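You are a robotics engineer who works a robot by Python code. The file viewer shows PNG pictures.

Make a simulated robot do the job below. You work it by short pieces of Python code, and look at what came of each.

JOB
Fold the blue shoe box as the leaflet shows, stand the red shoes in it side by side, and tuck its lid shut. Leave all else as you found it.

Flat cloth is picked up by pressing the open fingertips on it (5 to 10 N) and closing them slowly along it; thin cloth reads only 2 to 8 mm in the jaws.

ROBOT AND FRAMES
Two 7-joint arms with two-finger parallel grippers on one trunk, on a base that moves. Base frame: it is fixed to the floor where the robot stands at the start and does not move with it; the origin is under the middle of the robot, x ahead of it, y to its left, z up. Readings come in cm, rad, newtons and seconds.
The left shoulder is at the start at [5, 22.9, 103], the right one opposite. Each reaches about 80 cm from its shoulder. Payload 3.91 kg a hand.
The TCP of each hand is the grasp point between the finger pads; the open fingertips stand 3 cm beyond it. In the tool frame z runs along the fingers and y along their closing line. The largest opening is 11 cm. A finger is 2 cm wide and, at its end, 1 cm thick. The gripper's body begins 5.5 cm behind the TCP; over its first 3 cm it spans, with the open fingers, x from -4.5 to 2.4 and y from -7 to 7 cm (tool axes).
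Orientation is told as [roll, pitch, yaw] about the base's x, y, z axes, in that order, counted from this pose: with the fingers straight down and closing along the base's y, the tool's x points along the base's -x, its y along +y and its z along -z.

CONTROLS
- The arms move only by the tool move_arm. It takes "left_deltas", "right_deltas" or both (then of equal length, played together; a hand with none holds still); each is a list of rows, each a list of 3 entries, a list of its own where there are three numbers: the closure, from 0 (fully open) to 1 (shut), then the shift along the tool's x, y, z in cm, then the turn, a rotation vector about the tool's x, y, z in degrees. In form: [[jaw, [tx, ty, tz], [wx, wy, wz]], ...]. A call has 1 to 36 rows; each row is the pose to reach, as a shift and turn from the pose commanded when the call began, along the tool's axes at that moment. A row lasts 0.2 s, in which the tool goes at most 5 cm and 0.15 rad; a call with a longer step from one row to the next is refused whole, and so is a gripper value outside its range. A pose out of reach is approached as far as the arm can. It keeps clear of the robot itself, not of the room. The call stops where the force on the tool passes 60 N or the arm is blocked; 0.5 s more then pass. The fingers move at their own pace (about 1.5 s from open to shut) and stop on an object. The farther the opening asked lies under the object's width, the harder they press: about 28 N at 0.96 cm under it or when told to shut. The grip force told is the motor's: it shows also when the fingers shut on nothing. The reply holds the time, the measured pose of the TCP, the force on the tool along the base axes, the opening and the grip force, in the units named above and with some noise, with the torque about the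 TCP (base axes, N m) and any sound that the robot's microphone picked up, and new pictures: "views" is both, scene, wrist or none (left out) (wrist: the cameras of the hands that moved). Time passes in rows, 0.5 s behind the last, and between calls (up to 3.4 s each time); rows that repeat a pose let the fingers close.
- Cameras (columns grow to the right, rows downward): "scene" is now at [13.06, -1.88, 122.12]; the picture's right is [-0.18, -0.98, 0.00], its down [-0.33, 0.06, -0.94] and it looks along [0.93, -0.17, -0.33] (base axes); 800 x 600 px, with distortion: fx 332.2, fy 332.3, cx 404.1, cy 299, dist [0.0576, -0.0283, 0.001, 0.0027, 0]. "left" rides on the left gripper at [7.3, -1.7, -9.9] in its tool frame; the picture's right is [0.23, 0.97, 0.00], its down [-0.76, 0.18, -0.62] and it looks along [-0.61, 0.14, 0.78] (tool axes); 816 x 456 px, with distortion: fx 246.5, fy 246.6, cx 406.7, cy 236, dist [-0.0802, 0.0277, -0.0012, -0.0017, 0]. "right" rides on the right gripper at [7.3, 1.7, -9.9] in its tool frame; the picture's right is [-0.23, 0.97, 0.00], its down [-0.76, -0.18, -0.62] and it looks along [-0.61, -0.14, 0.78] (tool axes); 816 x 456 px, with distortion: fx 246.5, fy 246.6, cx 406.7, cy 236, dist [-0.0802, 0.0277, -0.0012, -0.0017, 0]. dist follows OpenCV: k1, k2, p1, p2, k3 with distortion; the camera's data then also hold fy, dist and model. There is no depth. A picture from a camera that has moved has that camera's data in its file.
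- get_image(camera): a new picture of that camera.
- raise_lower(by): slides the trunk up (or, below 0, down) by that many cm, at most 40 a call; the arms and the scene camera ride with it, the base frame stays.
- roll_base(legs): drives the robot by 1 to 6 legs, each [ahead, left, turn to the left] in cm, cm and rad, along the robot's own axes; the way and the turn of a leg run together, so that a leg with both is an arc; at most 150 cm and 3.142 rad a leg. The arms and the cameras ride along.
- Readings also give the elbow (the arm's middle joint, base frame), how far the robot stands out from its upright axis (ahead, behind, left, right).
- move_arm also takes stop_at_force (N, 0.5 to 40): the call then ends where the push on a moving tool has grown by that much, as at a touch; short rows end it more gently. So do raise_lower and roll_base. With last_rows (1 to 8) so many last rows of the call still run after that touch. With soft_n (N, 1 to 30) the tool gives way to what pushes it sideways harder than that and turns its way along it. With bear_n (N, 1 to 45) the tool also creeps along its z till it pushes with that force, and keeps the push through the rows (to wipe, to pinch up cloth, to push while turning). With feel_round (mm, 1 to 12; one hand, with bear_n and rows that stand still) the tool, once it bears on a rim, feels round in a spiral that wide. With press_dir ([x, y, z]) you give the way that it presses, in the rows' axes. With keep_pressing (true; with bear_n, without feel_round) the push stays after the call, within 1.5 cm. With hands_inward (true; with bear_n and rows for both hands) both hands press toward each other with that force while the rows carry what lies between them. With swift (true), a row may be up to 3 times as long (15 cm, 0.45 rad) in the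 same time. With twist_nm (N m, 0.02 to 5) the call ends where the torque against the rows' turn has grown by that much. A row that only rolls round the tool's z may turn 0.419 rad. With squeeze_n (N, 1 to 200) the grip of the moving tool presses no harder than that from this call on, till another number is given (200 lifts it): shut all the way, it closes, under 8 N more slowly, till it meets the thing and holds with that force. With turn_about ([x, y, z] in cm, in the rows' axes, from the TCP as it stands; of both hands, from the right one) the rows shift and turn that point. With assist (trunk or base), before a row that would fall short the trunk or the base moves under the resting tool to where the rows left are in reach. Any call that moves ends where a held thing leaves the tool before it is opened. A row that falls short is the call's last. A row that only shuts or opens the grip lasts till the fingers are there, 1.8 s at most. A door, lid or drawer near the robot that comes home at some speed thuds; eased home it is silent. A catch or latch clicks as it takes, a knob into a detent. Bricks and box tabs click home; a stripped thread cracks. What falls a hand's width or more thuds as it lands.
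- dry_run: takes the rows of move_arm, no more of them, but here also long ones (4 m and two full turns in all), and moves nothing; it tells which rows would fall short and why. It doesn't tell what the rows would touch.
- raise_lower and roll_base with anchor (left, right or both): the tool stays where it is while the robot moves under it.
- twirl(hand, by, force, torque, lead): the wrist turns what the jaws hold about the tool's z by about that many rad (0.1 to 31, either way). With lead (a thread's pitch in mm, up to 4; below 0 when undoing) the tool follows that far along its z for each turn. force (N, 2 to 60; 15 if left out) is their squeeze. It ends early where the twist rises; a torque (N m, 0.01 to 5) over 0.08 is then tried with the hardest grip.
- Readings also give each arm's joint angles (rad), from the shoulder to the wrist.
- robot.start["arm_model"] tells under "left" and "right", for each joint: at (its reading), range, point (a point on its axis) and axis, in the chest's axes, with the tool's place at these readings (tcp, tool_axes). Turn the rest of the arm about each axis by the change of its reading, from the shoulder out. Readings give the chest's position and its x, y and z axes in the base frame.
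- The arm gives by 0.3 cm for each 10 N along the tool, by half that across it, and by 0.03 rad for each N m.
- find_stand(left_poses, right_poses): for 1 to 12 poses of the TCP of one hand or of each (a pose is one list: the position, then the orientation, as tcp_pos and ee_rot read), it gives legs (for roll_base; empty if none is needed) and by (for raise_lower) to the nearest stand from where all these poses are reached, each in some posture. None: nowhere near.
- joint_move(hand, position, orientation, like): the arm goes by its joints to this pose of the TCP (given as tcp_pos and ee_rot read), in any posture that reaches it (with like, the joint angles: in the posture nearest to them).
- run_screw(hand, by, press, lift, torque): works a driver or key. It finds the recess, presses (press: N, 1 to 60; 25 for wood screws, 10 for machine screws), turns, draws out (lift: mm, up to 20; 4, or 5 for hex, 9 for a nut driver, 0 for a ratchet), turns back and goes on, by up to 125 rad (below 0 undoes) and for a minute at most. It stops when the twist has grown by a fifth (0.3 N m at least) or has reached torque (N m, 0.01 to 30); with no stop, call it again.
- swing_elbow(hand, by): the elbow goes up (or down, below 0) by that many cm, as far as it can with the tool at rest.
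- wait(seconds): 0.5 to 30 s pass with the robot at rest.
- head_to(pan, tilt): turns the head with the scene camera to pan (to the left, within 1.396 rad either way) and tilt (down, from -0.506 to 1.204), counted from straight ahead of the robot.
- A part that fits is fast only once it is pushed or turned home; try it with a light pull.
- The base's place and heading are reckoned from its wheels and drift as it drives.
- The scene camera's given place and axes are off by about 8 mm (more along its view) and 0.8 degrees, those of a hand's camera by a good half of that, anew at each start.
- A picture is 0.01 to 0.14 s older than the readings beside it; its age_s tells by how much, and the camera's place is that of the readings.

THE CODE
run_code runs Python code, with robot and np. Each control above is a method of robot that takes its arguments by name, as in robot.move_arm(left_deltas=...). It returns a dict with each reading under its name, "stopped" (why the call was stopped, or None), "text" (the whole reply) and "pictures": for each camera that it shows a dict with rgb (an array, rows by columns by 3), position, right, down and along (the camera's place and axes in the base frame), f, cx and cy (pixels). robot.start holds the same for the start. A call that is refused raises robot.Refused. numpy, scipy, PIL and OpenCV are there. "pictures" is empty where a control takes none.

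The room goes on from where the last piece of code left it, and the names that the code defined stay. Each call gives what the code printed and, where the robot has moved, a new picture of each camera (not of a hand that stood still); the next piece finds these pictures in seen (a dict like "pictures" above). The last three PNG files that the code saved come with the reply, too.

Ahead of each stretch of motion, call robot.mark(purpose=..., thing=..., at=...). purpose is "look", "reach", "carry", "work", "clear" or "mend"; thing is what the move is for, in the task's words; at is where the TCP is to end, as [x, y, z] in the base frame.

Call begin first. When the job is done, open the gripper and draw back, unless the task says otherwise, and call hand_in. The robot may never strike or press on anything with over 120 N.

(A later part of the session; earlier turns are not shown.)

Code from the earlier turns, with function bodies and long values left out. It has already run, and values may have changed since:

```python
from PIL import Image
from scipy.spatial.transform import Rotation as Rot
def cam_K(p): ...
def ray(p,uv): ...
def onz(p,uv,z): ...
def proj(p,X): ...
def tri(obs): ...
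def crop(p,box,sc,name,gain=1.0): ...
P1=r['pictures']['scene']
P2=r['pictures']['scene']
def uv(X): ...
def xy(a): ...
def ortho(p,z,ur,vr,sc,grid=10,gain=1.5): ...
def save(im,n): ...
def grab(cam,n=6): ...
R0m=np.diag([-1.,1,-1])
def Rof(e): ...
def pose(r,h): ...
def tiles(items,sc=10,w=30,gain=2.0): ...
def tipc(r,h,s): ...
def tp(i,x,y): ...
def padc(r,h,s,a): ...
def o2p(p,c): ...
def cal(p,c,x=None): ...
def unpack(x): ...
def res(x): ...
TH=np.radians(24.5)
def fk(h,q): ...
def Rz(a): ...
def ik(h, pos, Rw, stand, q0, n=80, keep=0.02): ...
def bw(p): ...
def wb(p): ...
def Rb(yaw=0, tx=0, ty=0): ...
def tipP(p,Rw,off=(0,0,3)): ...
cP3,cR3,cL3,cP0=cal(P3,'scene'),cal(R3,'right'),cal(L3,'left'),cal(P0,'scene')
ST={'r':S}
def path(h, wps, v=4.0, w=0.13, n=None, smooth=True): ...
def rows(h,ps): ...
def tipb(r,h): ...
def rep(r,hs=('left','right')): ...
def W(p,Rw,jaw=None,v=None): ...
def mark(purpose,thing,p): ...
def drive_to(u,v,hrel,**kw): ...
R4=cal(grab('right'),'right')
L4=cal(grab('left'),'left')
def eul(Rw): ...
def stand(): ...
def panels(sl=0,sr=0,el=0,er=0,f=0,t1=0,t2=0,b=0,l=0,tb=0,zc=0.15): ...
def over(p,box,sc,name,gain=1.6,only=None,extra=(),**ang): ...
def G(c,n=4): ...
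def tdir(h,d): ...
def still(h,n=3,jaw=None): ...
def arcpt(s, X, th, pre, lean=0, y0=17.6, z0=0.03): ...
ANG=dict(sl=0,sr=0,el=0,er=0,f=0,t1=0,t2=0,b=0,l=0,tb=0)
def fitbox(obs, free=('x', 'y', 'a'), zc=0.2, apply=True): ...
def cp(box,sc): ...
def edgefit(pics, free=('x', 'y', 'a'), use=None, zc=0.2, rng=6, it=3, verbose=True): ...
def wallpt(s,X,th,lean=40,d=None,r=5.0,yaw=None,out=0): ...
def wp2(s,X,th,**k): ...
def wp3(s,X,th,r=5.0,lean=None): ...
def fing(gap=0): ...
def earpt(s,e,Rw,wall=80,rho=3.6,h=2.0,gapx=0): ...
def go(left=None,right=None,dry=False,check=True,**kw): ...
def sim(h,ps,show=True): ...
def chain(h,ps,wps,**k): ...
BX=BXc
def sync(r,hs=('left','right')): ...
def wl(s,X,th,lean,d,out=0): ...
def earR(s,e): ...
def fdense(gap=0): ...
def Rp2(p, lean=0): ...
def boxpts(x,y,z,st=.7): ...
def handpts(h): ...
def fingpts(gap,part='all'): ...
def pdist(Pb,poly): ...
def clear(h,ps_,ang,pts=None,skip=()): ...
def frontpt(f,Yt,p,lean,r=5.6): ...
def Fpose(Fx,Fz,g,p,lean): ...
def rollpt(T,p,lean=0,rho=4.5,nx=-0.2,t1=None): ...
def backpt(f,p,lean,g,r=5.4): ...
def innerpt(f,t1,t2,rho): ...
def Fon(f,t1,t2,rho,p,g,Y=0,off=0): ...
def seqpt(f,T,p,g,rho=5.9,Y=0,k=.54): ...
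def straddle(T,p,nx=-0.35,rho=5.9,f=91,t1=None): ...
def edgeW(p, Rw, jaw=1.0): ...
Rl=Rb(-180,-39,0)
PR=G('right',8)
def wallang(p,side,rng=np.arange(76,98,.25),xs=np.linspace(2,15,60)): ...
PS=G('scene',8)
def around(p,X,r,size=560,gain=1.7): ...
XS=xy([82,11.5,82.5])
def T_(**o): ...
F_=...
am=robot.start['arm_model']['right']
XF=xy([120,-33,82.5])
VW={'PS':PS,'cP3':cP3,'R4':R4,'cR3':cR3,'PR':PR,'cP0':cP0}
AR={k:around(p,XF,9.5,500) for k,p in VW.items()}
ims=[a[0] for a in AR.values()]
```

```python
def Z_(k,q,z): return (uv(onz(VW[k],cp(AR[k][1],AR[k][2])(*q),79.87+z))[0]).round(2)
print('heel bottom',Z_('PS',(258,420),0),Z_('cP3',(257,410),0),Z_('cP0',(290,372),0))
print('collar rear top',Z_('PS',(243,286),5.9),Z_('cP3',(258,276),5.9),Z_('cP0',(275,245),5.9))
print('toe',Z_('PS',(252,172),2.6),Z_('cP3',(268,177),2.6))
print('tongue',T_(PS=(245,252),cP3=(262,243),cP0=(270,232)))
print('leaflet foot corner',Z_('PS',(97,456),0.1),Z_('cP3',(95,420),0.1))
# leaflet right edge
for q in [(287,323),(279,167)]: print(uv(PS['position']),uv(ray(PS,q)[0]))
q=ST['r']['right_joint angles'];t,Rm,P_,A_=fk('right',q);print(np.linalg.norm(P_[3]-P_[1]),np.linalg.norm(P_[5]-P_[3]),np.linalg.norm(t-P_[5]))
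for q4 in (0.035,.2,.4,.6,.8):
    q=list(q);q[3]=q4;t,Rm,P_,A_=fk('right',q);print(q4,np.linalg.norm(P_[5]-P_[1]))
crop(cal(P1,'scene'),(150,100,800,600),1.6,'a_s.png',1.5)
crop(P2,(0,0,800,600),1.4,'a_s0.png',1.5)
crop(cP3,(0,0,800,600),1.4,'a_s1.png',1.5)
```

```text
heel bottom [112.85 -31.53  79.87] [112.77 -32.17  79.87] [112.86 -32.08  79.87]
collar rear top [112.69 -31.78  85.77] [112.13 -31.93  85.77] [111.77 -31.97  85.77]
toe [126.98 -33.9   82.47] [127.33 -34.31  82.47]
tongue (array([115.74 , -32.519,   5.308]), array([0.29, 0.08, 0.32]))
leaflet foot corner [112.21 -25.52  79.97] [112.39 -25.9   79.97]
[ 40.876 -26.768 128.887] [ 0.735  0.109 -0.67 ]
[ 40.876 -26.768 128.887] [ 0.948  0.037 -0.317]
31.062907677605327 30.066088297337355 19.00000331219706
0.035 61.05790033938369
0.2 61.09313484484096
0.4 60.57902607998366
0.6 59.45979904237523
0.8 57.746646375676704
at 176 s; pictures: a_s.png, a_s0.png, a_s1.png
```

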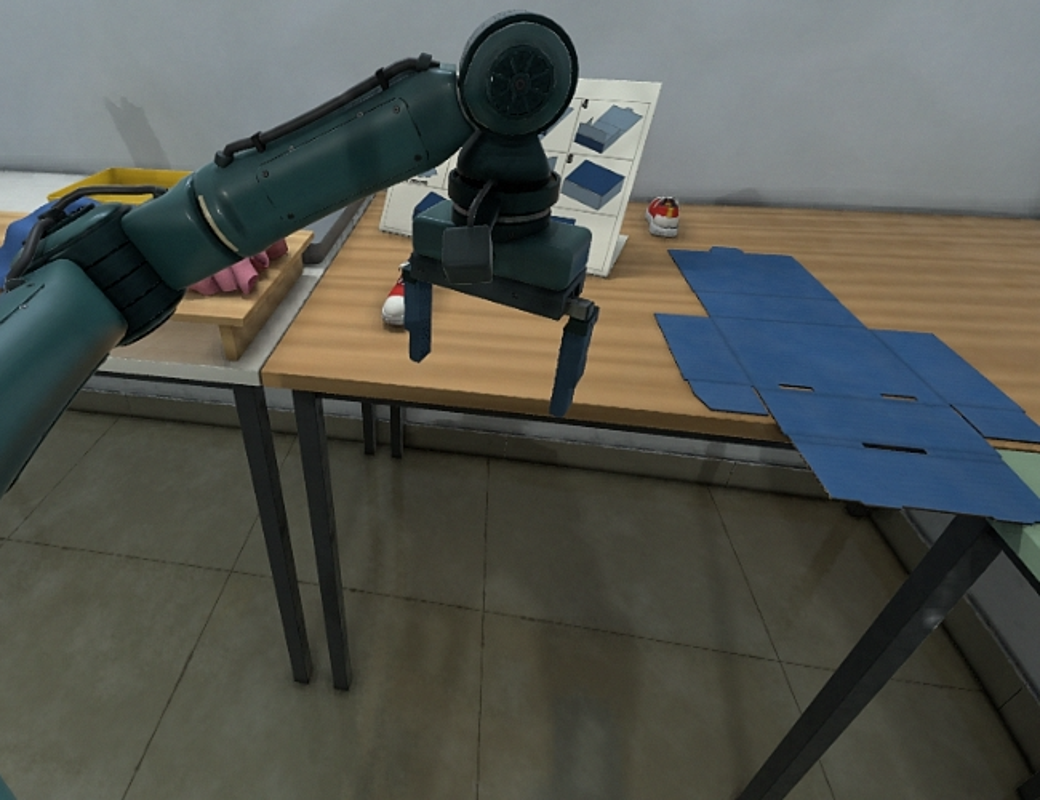

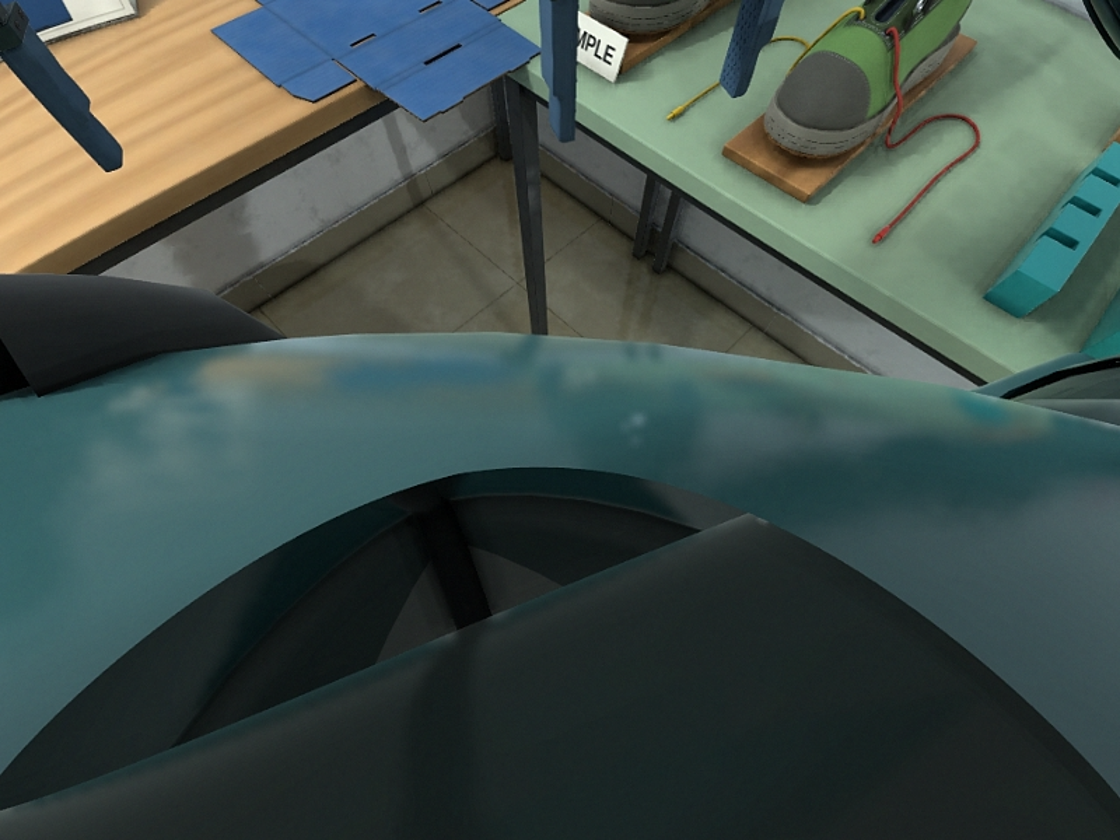

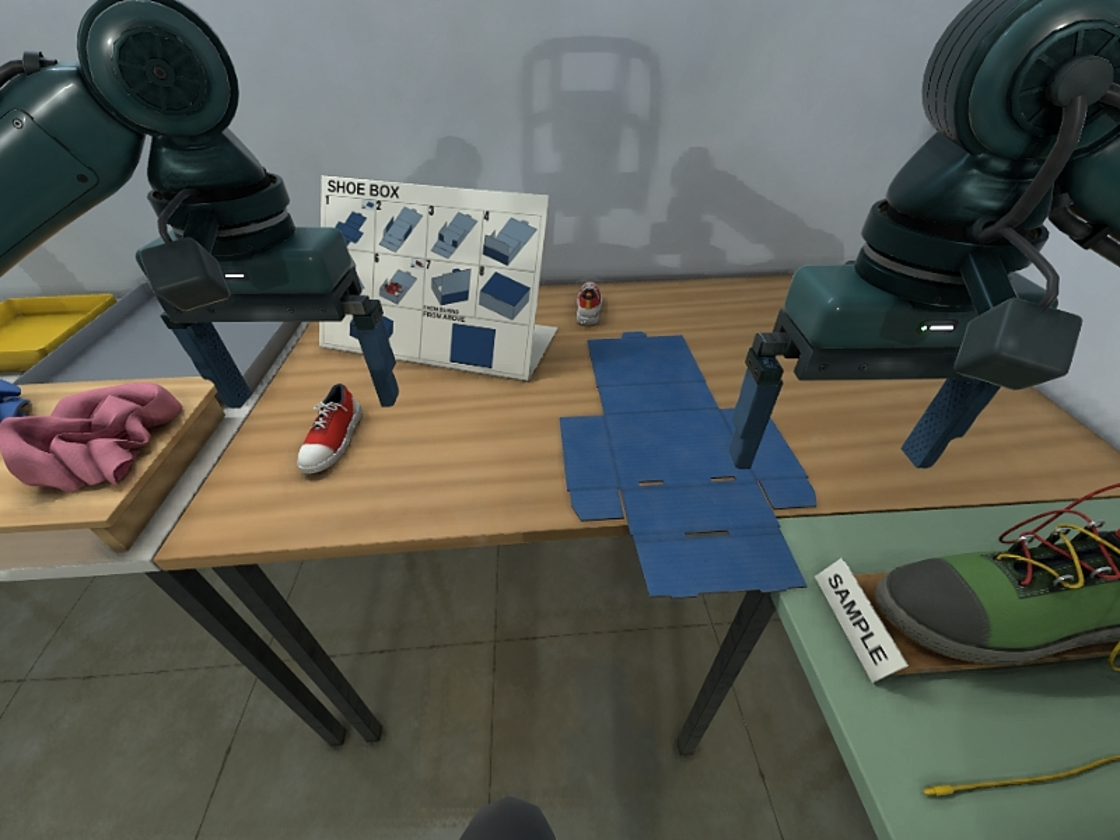

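```python
ps=path('left',[edgeW((1.7,8.2,9.6),Rl)],n=4)
mark('clear','front wall of the blue shoe box',ps[-1][0])
r=go(left=ps,right=still('right',4,1-3.0/11),squeeze_n=200)
PL=G('left',8);PS=G('scene',8)
print('scene L',wallang(PS,1,xs=np.linspace(7,14,40)),'R',wallang(PS,-1,xs=np.linspace(10,15.5,30)),wallang(PS,-1,xs=np.linspace(.8,3.5,15)))
over(PL,(300,80,540,260),5,'a_l.png',gain=3,only=['top','base','inner','slotl','slotr'],**ANG)
```

```text
t 177.0 stopped: None []
  left tip [1.65 7.56 9.96] F [ 0.4 -0.1 -0.5] gap 0.0 19.9 elb [ 59.  21. 106.] q [ 0.91  1.12 -1.06  2.08  1.7  -1.08 -2.29]
  right tip [ 0.77 -0.    2.26] F [-0.1  0.1  0.3] gap 3.06 0.0 elb [ 57. -50. 120.] q [ 1.76 -0.08 -2.13  1.55  1.81 -1.01 -0.13]
scene L 81.6 R 89.9 92.5
at 177 s; pictures: scene, right, left, a_l.png
```

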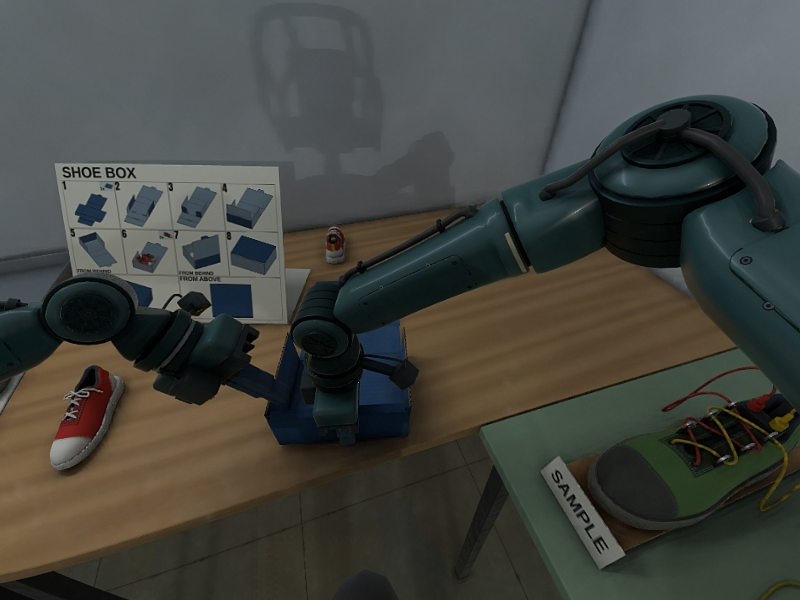

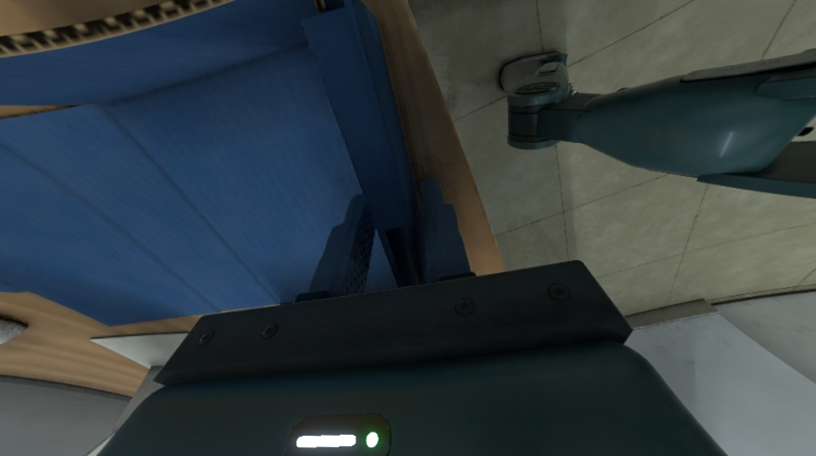

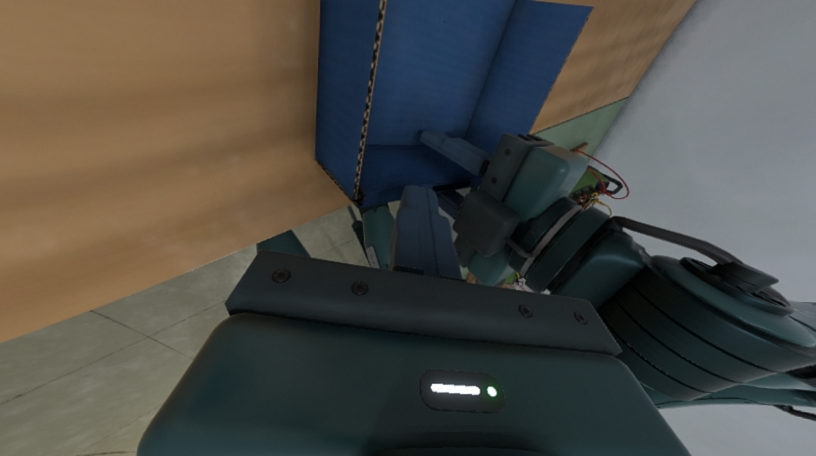

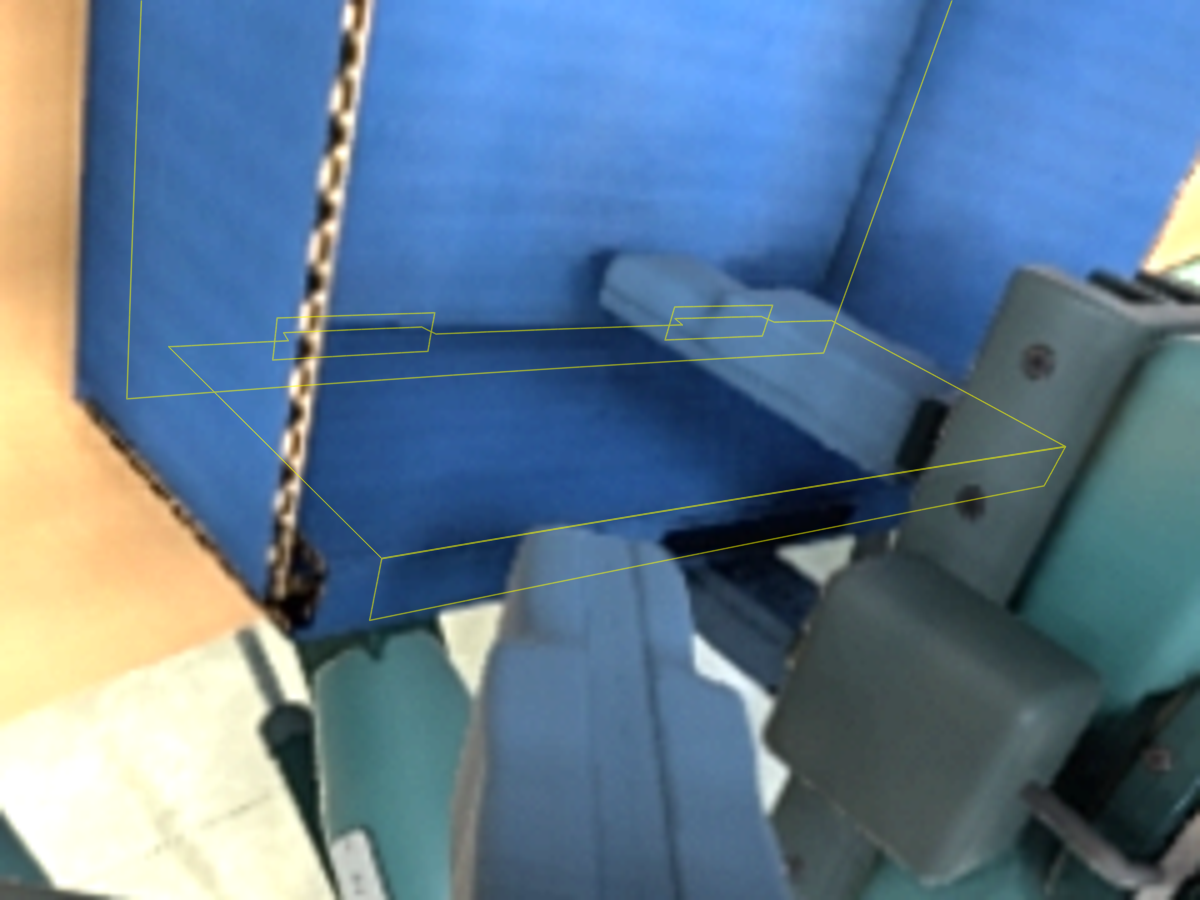

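```python
def Ru(yaw,pitch=0,lean=0): # table axes: yaw about the fingers, pitch>0 points the fingers along the yawed +u
    return Rz(TH+np.radians(yaw))@Rot.from_rotvec([np.radians(lean),-np.radians(pitch),0]).as_matrix()@R0m
def Wu(p,Rw,jaw=None,v=None): return (xy([p[0],p[1],79.87+p[2]])-3*Rw[:,2],Rw,jaw)+((v,) if v else ())
sync(ST['r'])
Rs1=Ru(180-7.1)
pl=path('left',[Wu((73,-8,12),Rb(-178,-24,0),0.7),Wu((80.5,7,11),Rs1,1-7.5/11),Wu((82,10.15,8),Rs1,1-7.5/11)],v=4)
Rr=Rp2(0,0)
pr=path('right',[W((0.7,0,7),Rr,1-3/11),W((1.2,-1,11),Rr,1-3/11),W((6,-14,17),Rb(115),1-5/11),W((8,-26,21),Rb(140),1-7.5/11)],v=4)
print(len(pl),len(pr));sim('left',pl[::2]+pl[-1:]);sim('right',pr[::2]+pr[-1:])
go(left=pl,right=pr,dry=True)
```

```text
8 10
[ 1.5 11.7 11. ] [ 0.95  1.21 -1.04  2.09  1.74 -1.17 -2.31] 0.0 [ 58.  22. 108.]
[ 2.2 19.9 12. ] [ 1.    1.33 -1.02  2.03  1.76 -1.35 -2.4 ] 0.0 [ 56.  24. 111.]
[ 4.3 28.4 11.6] [ 1.05  1.36 -1.04  1.9   1.64 -1.51 -2.49] 0.0 [ 56.  25. 112.]
[ 6.2 36.3 10.9] [ 1.07  1.35 -1.06  1.75  1.47 -1.61 -2.59] 0.0 [ 56.  25. 112.]
[ 6.9 39.2  8. ] [ 1.03  1.36 -1.09  1.66  1.46 -1.53 -2.69] 0.0 [ 56.  25. 111.]
[0.7 0.  6. ] [ 1.83 -0.06 -2.07  1.59  1.86 -1.07 -0.14] 0.0 [ 56. -51. 122.]
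[ 1.7 -2.1 12.3] [ 1.94  0.04 -1.99  1.63  1.94 -1.17 -0.28] 0.0 [ 54. -54. 125.]
[ 4.4 -8.8 15.3] [ 1.97  0.24 -1.97  1.68  1.94 -1.25 -0.63] 0.0 [ 52. -59. 126.]
[  6.5 -15.9  17.7] [ 1.99  0.43 -1.96  1.69  1.93 -1.33 -1.01] 0.0 [ 48. -64. 126.]
[  7.6 -22.6  20. ] [ 2.02  0.6  -1.95  1.68  1.92 -1.42 -1.41] 0.0 [ 45. -68. 126.]
[  8. -26.  21.] [ 2.03  0.67 -1.95  1.67  1.92 -1.46 -1.61] 0.0 [ 43. -69. 125.]
dry 10 every row is in reach
at 177 s; pictures: scene
```

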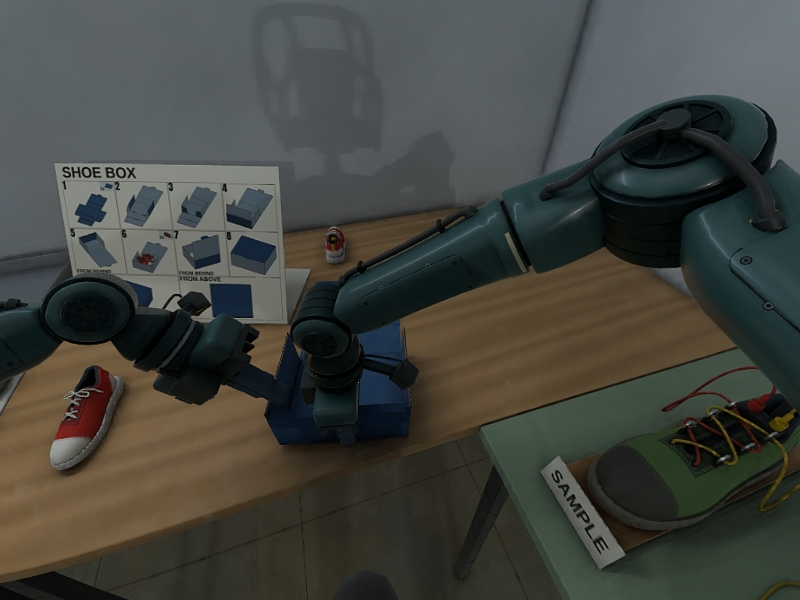

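```python
PRa=G('right',6);PLa=PL
mark('reach','near red shoe',pl[-1][0])
r=go(left=pl,right=pr)
PL=G('left',6);PS=G('scene',6);PR=G('right',6)
save(ortho(PL,79.87+1.2,(70,94),(2,19),34,grid=2,gain=1.7),'a_l.png')
```

```text
t 180.0 stopped: None []
  left tip [ 6.82 39.21  8.43] F [-0.1 -0.5  0.9] gap 7.53 0.1 elb [ 56.  25. 111.] q [ 1.01  1.34 -1.06  1.66  1.44 -1.55 -2.69]
  right tip [  8.34 -25.77  20.94] F [-0.3  0.3  0.3] gap 7.46 0.1 elb [ 44. -69. 125.] q [ 2.    0.67 -1.92  1.66  1.9  -1.48 -1.61]
at 180 s; pictures: scene, right, left, a_l.png
```

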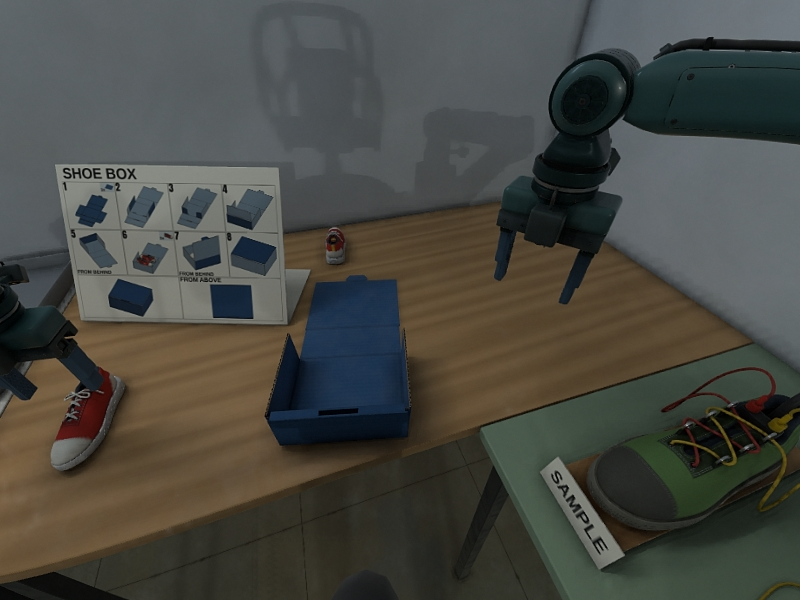

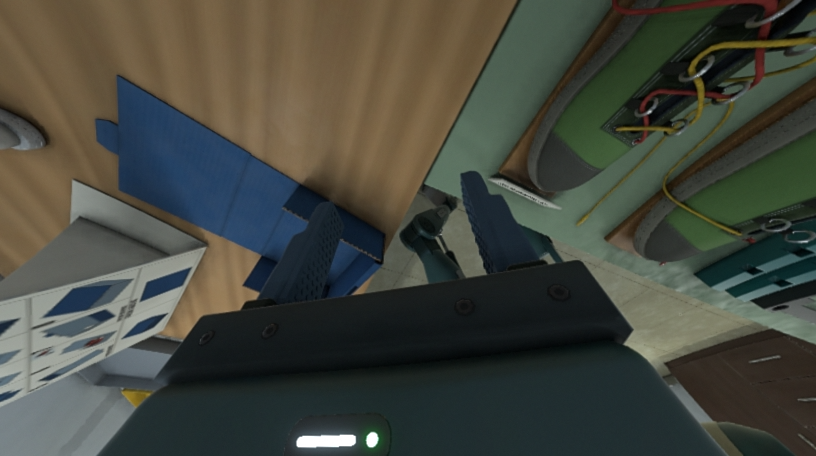

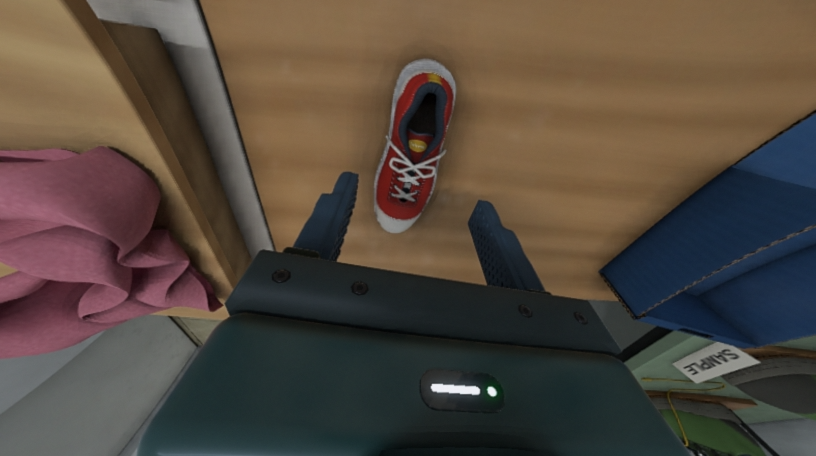

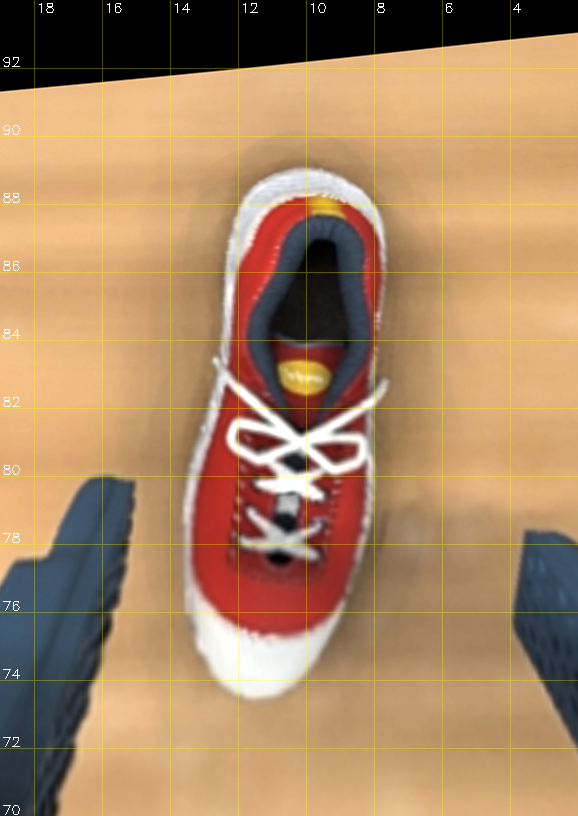

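```python
ANG.update(sl=87,sr=85,f=90,t1=90,t2=89,el=90,er=90)
BX['o']=BX['o']+Rz(BX['a'])@[0,0.8,0]
edgefit([PS,PR],use={'lid':[(1,2),(3,0)],'back':[(3,0)],'lidend':[(2,3)],'front':[(0,1)]},free=('x','y','a'),rng=8)
over(PS,(250,260,430,460),5,'a_s.png',gain=2,**ANG)
over(PR,(80,50,420,320),3.4,'a_r.png',gain=2,**ANG)
over(PL,(560,80,816,380),3,'a_l.png',gain=2,**ANG)
print(wallang(PS,1,xs=np.linspace(1,15,50)),wallang(PS,-1,xs=np.linspace(1,15,50)))
```

```text
n 117 rms 0.29 uv [ 66.58 -25.61  79.87] rel -14.35 {'sl': 87.0, 'sr': 85.0, 'el': 90.0, 'er': 90.0, 'f': 90.0, 't1': 90.0, 't2': 89.0}
86.5 85.4
at 180 s; pictures: a_s.png, a_r.png, a_l.png
```

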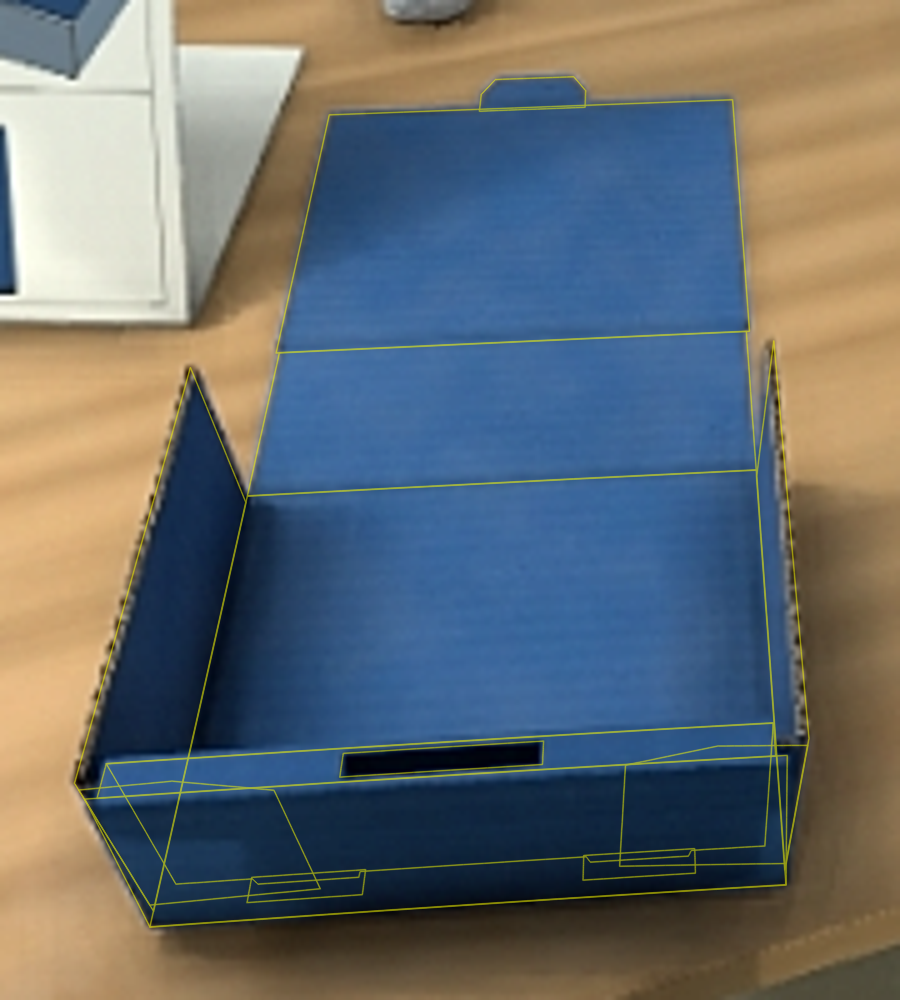

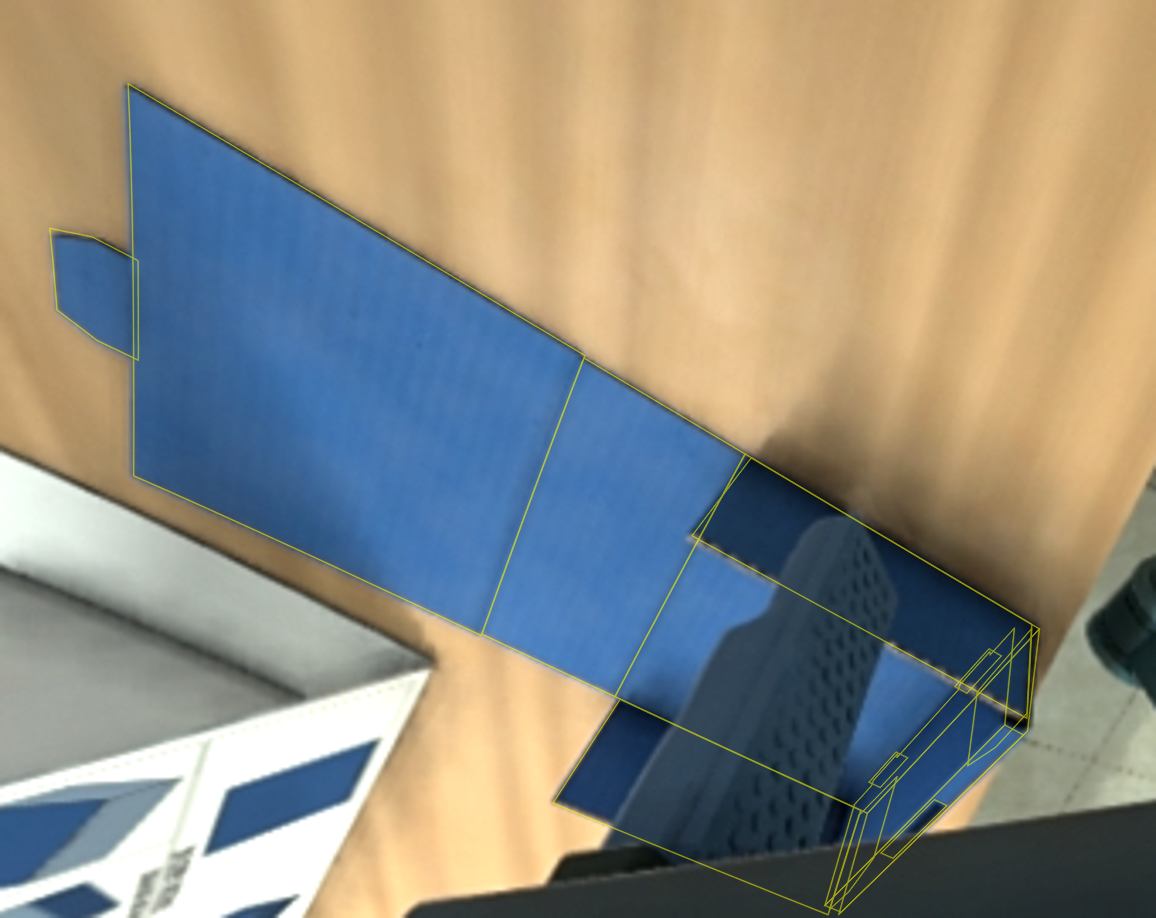

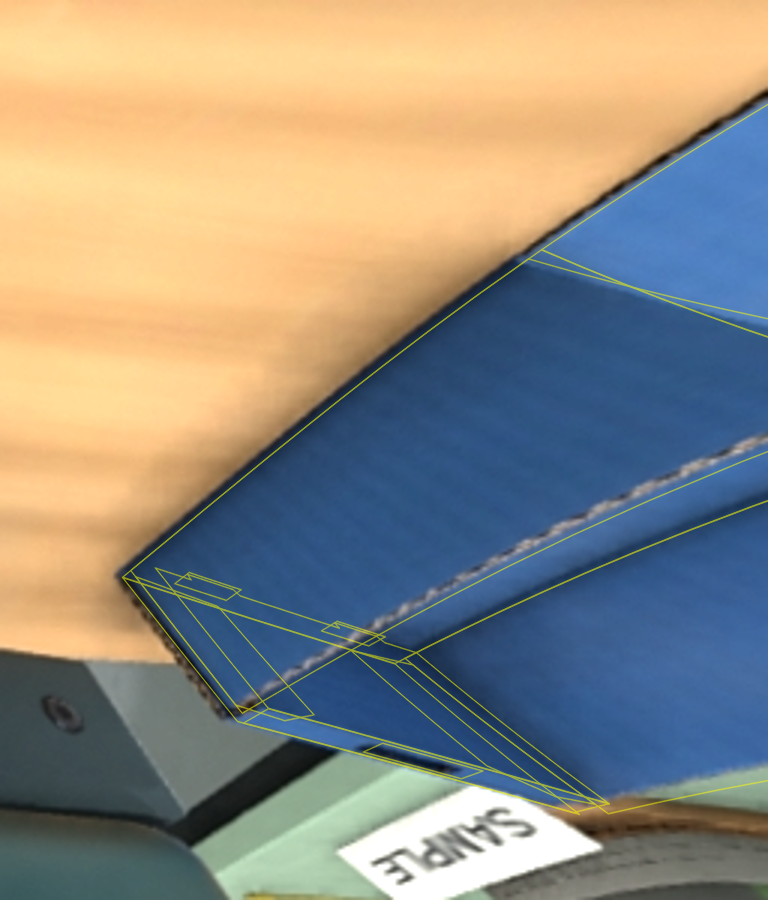

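```python
sync(ST['r'],['left'])
Rs1=Ru(180-6.8)
pl=path('left',[Wu((82,10.45,5),Rs1,1-7.5/11),Wu((82,10.45,0.8),Rs1,1-7.0/11)],v=2.5)
pl+=[(pl[-1][0],Rs1,0.72)]
mark('reach','near red shoe',pl[-1][0])
r=go(left=pl,squeeze_n=18)
print(uv(pose(r,'left')[0]))
PL=G('left',6)
save(ortho(PL,79.87+1.2,(70,94),(2,19),34,grid=2,gain=1.7),'a_l.png')
```

```text
t 182.4 stopped: None []
  left tip [ 5.99 38.79  0.73] F [-0.2 -0.2 -0.4] gap 5.5 16.5 elb [ 56.  24. 109.] q [ 0.88  1.3  -1.11  1.58  1.4  -1.36 -2.71]
[82.012 10.484 83.6  ]
at 182 s; pictures: scene, left, a_l.png
```

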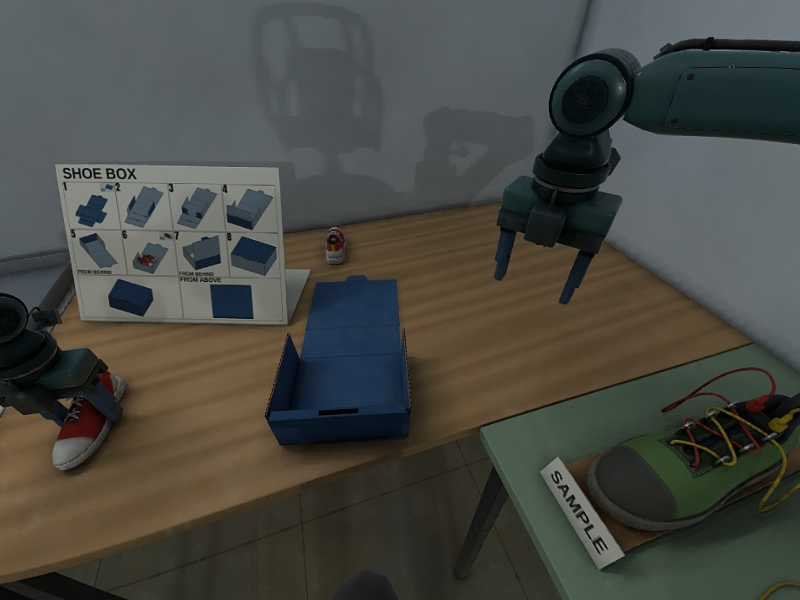

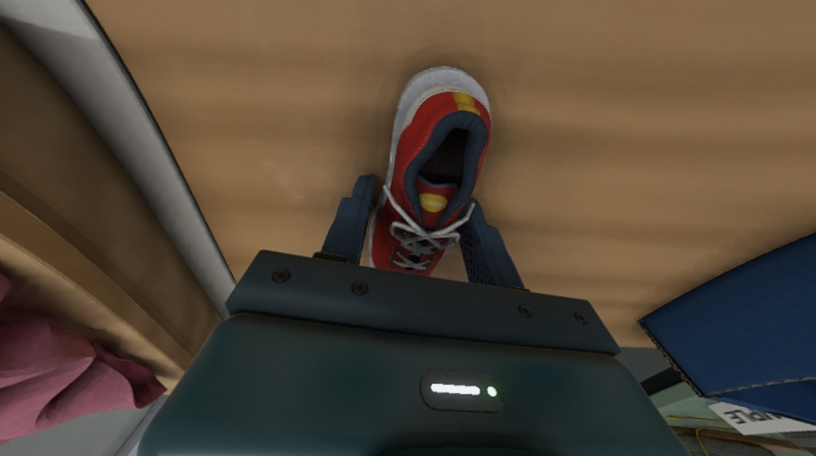

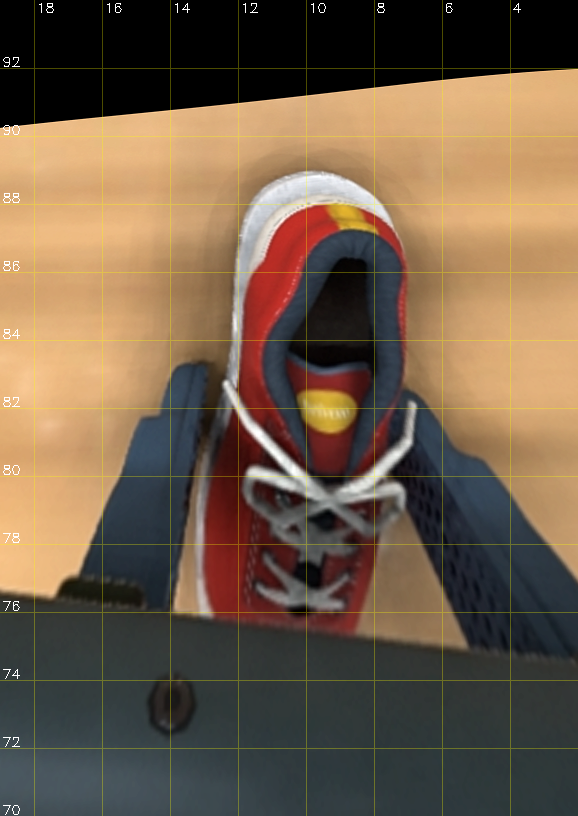

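```python
Rq=Rb(-90)
pl=path('left',[W((6,37.5,5),Rb(-170)),W((6.3,27,10.5),Rb(-145)),W((6.4,10,11),Rb(-105)),W((6.3,1.0,9.8),Rq),W((6.2,0.4,5.3),Rq,None,2.5)],v=3.5)
for p in pl:
    toe=wb(p[0]+p[1]@np.array([-7.8,0,3.7]));print(wb(p[0]+3*p[1][:,2]).round(1),toe.round(1))
mark('carry','near red shoe',W((5.95,0.4,1.03),Rq)[0])
r=go(left=pl)
PL=G('left',6)
over(PL,(100,0,750,400),1.8,'a_l.png',gain=2,**ANG)
```

```text
[ 6.  37.9  4.2] [-1.7 36.6  3.5]
[ 6.  36.2  6.5] [-1.5 34.1  5.8]
[ 6.1 33.2  8.5] [-1.1 30.3  7.8]
[ 6.2 29.7 10. ] [-0.6 25.9  9.3]
[ 6.3 26.5 10.5] [ 0.  21.9  9.8]
[ 6.4 23.5 10.7] [ 0.7 18.1 10. ]
[ 6.4 20.5 10.8] [ 1.4 14.5 10.1]
[ 6.4 17.5 10.9] [ 2.2 10.9 10.2]
[ 6.4 14.4 11. ] [ 3.1  7.4 10.3]
[ 6.4 11.3 11. ] [ 4.   3.9 10.3]
[ 6.4  7.8 10.9] [ 4.8  0.2 10.2]
[ 6.4  3.7 10.5] [ 5.5 -4.1  9.8]
[6.3 1.1 9.9] [ 6.2 -6.7  9.2]
[6.2 0.6 8.3] [ 6.2 -7.2  7.6]
[6.2 0.4 5.3] [ 6.2 -7.4  4.6]
t 185.9 stopped: None []
  left tip [6.3  0.09 5.18] F [-0.8 -0.2 -0.5] gap 5.49 16.4 elb [ 68.   2. 104.] q [ 1.15  0.47 -1.29  1.73  1.21 -1.7  -0.34]
at 186 s; pictures: scene, left, a_l.png
```

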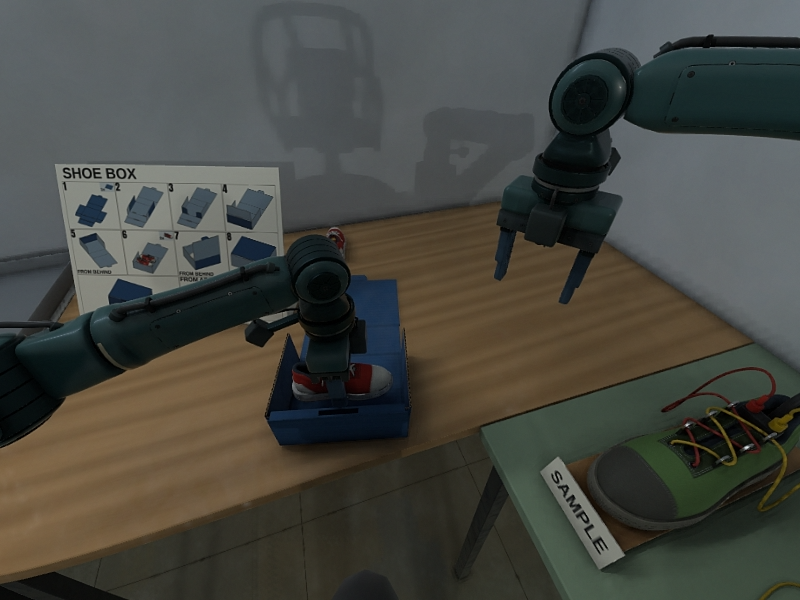

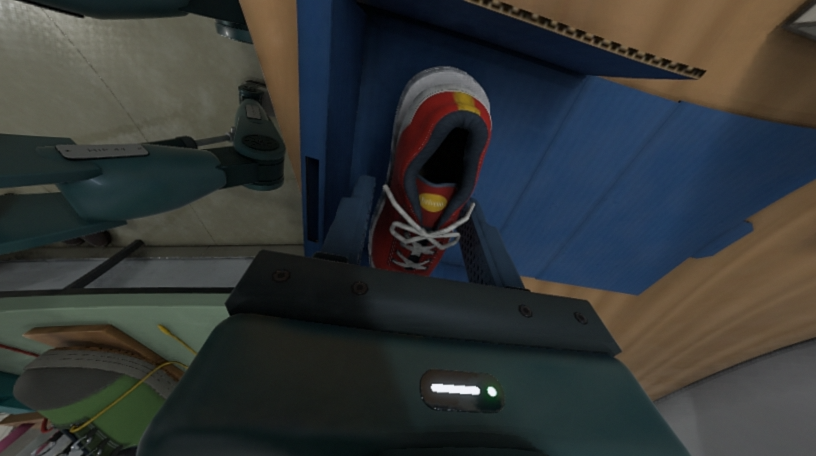

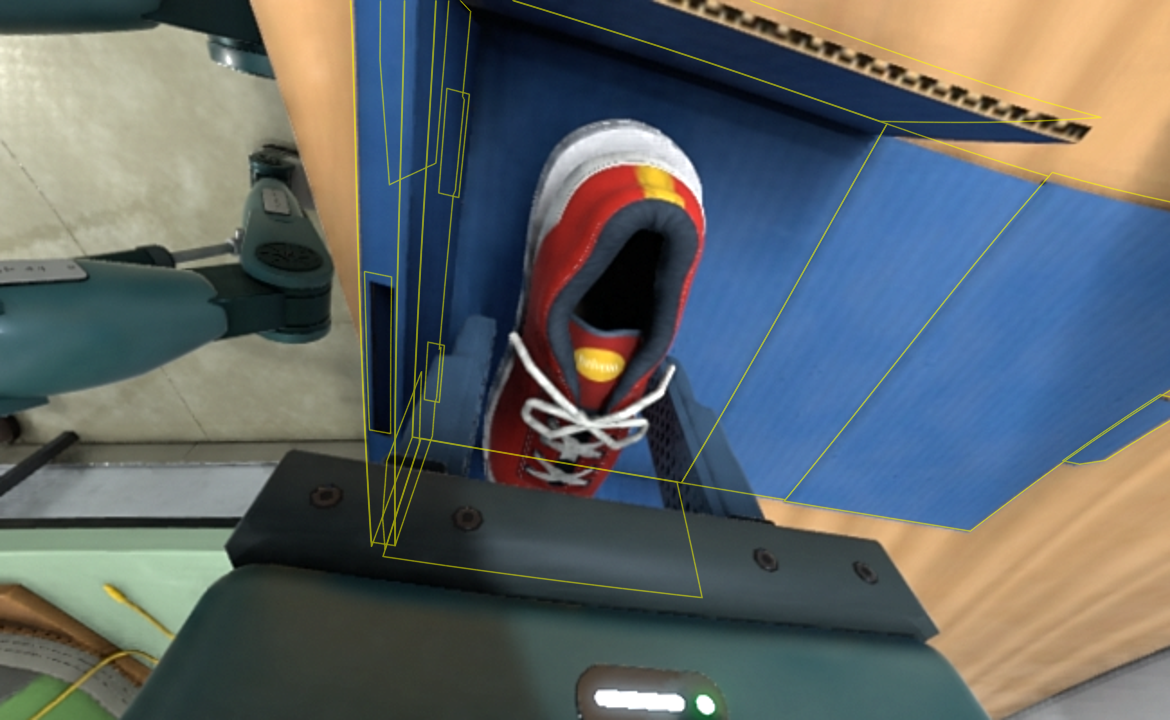

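```python
PLk=PL
sync(ST['r'],['left'])
pl=path('left',[W((6.05,0.05,3.0),Rq),W((6.0,0.05,0.85),Rq,None,0.75)],v=1.2)
mark('carry','near red shoe',pl[-1][0])
r=go(left=pl,stop_at_force=4)
```

```text
t 188.4 stopped: stopped in row 5 (left hand): the force on the tool changed by as much as was asked; the commanded pose now lies on the row's line, as far along as the tool got []
  left tip [6.05 0.37 1.09] F [ 0.3  0.5 -0.3] gap 5.49 16.3 elb [ 67.   3. 102.] q [ 1.08  0.47 -1.33  1.7   1.14 -1.63 -0.36]
at 188 s; pictures: scene, left
```

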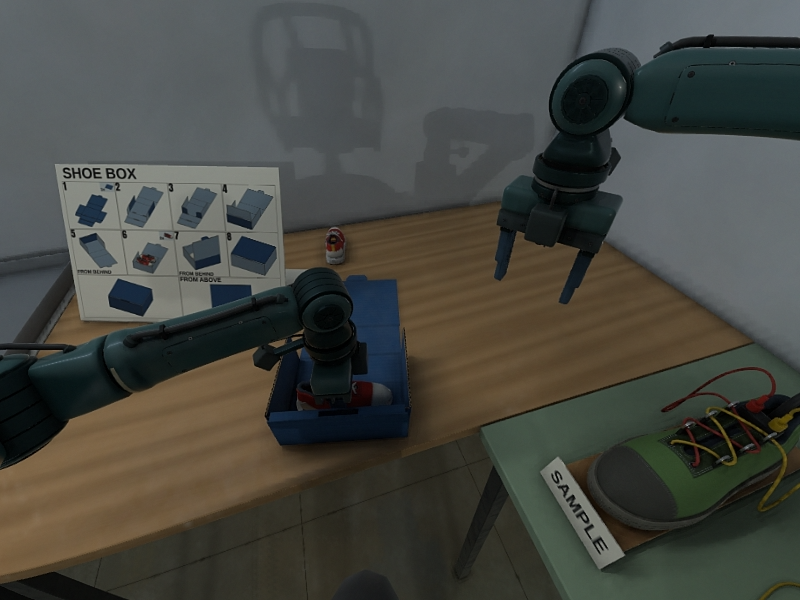

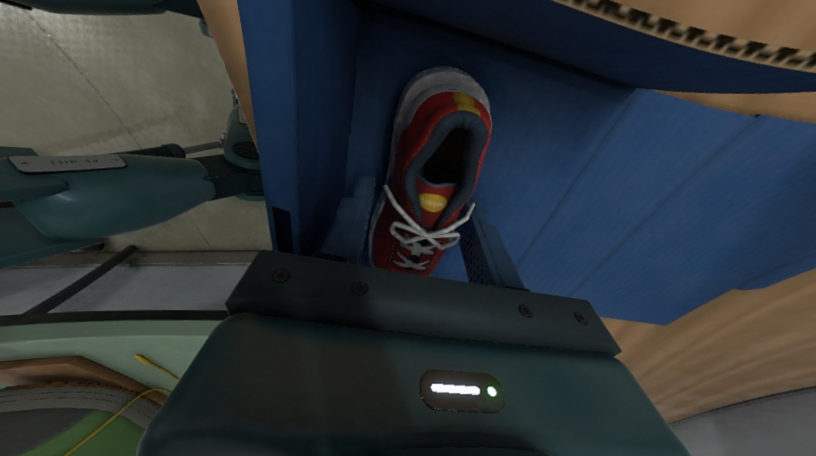

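```python
PL=G('left',6)
a=[np.array(Image.fromarray(np.clip(p['rgb']*2.0,0,255).astype(np.uint8)).crop(b).resize((700,560),Image.BICUBIC)) for p,b in((PLk,(0,0,350,280)),(PL,(0,0,350,280)),(PRa,(466,0,816,280)),(PR,(360,150,600,342)))]
save(np.vstack([np.hstack(a[:2]),np.hstack(a[2:])]),'a_l.png')
def rb(X):
    x,y,h=ST['r']['robot x, y, heading'];return (np.array(X)-[x,y,0])@Rz(h)
for n,p in(('PLk',PLk),('PL',PL),('PRa',PRa),('PR',PR),('PS',PS)): print(n,rb(p['position']).round(1))
```

```text
PLk [41.4 15.4 98.5]
PL [41.1 15.6 94.3]
PRa [36.9 -0.7 94.7]
PR [ 52.7 -24.5 113.4]
PS [ 13.8  -1.1 129. ]
at 188 s; pictures: a_l.png
```

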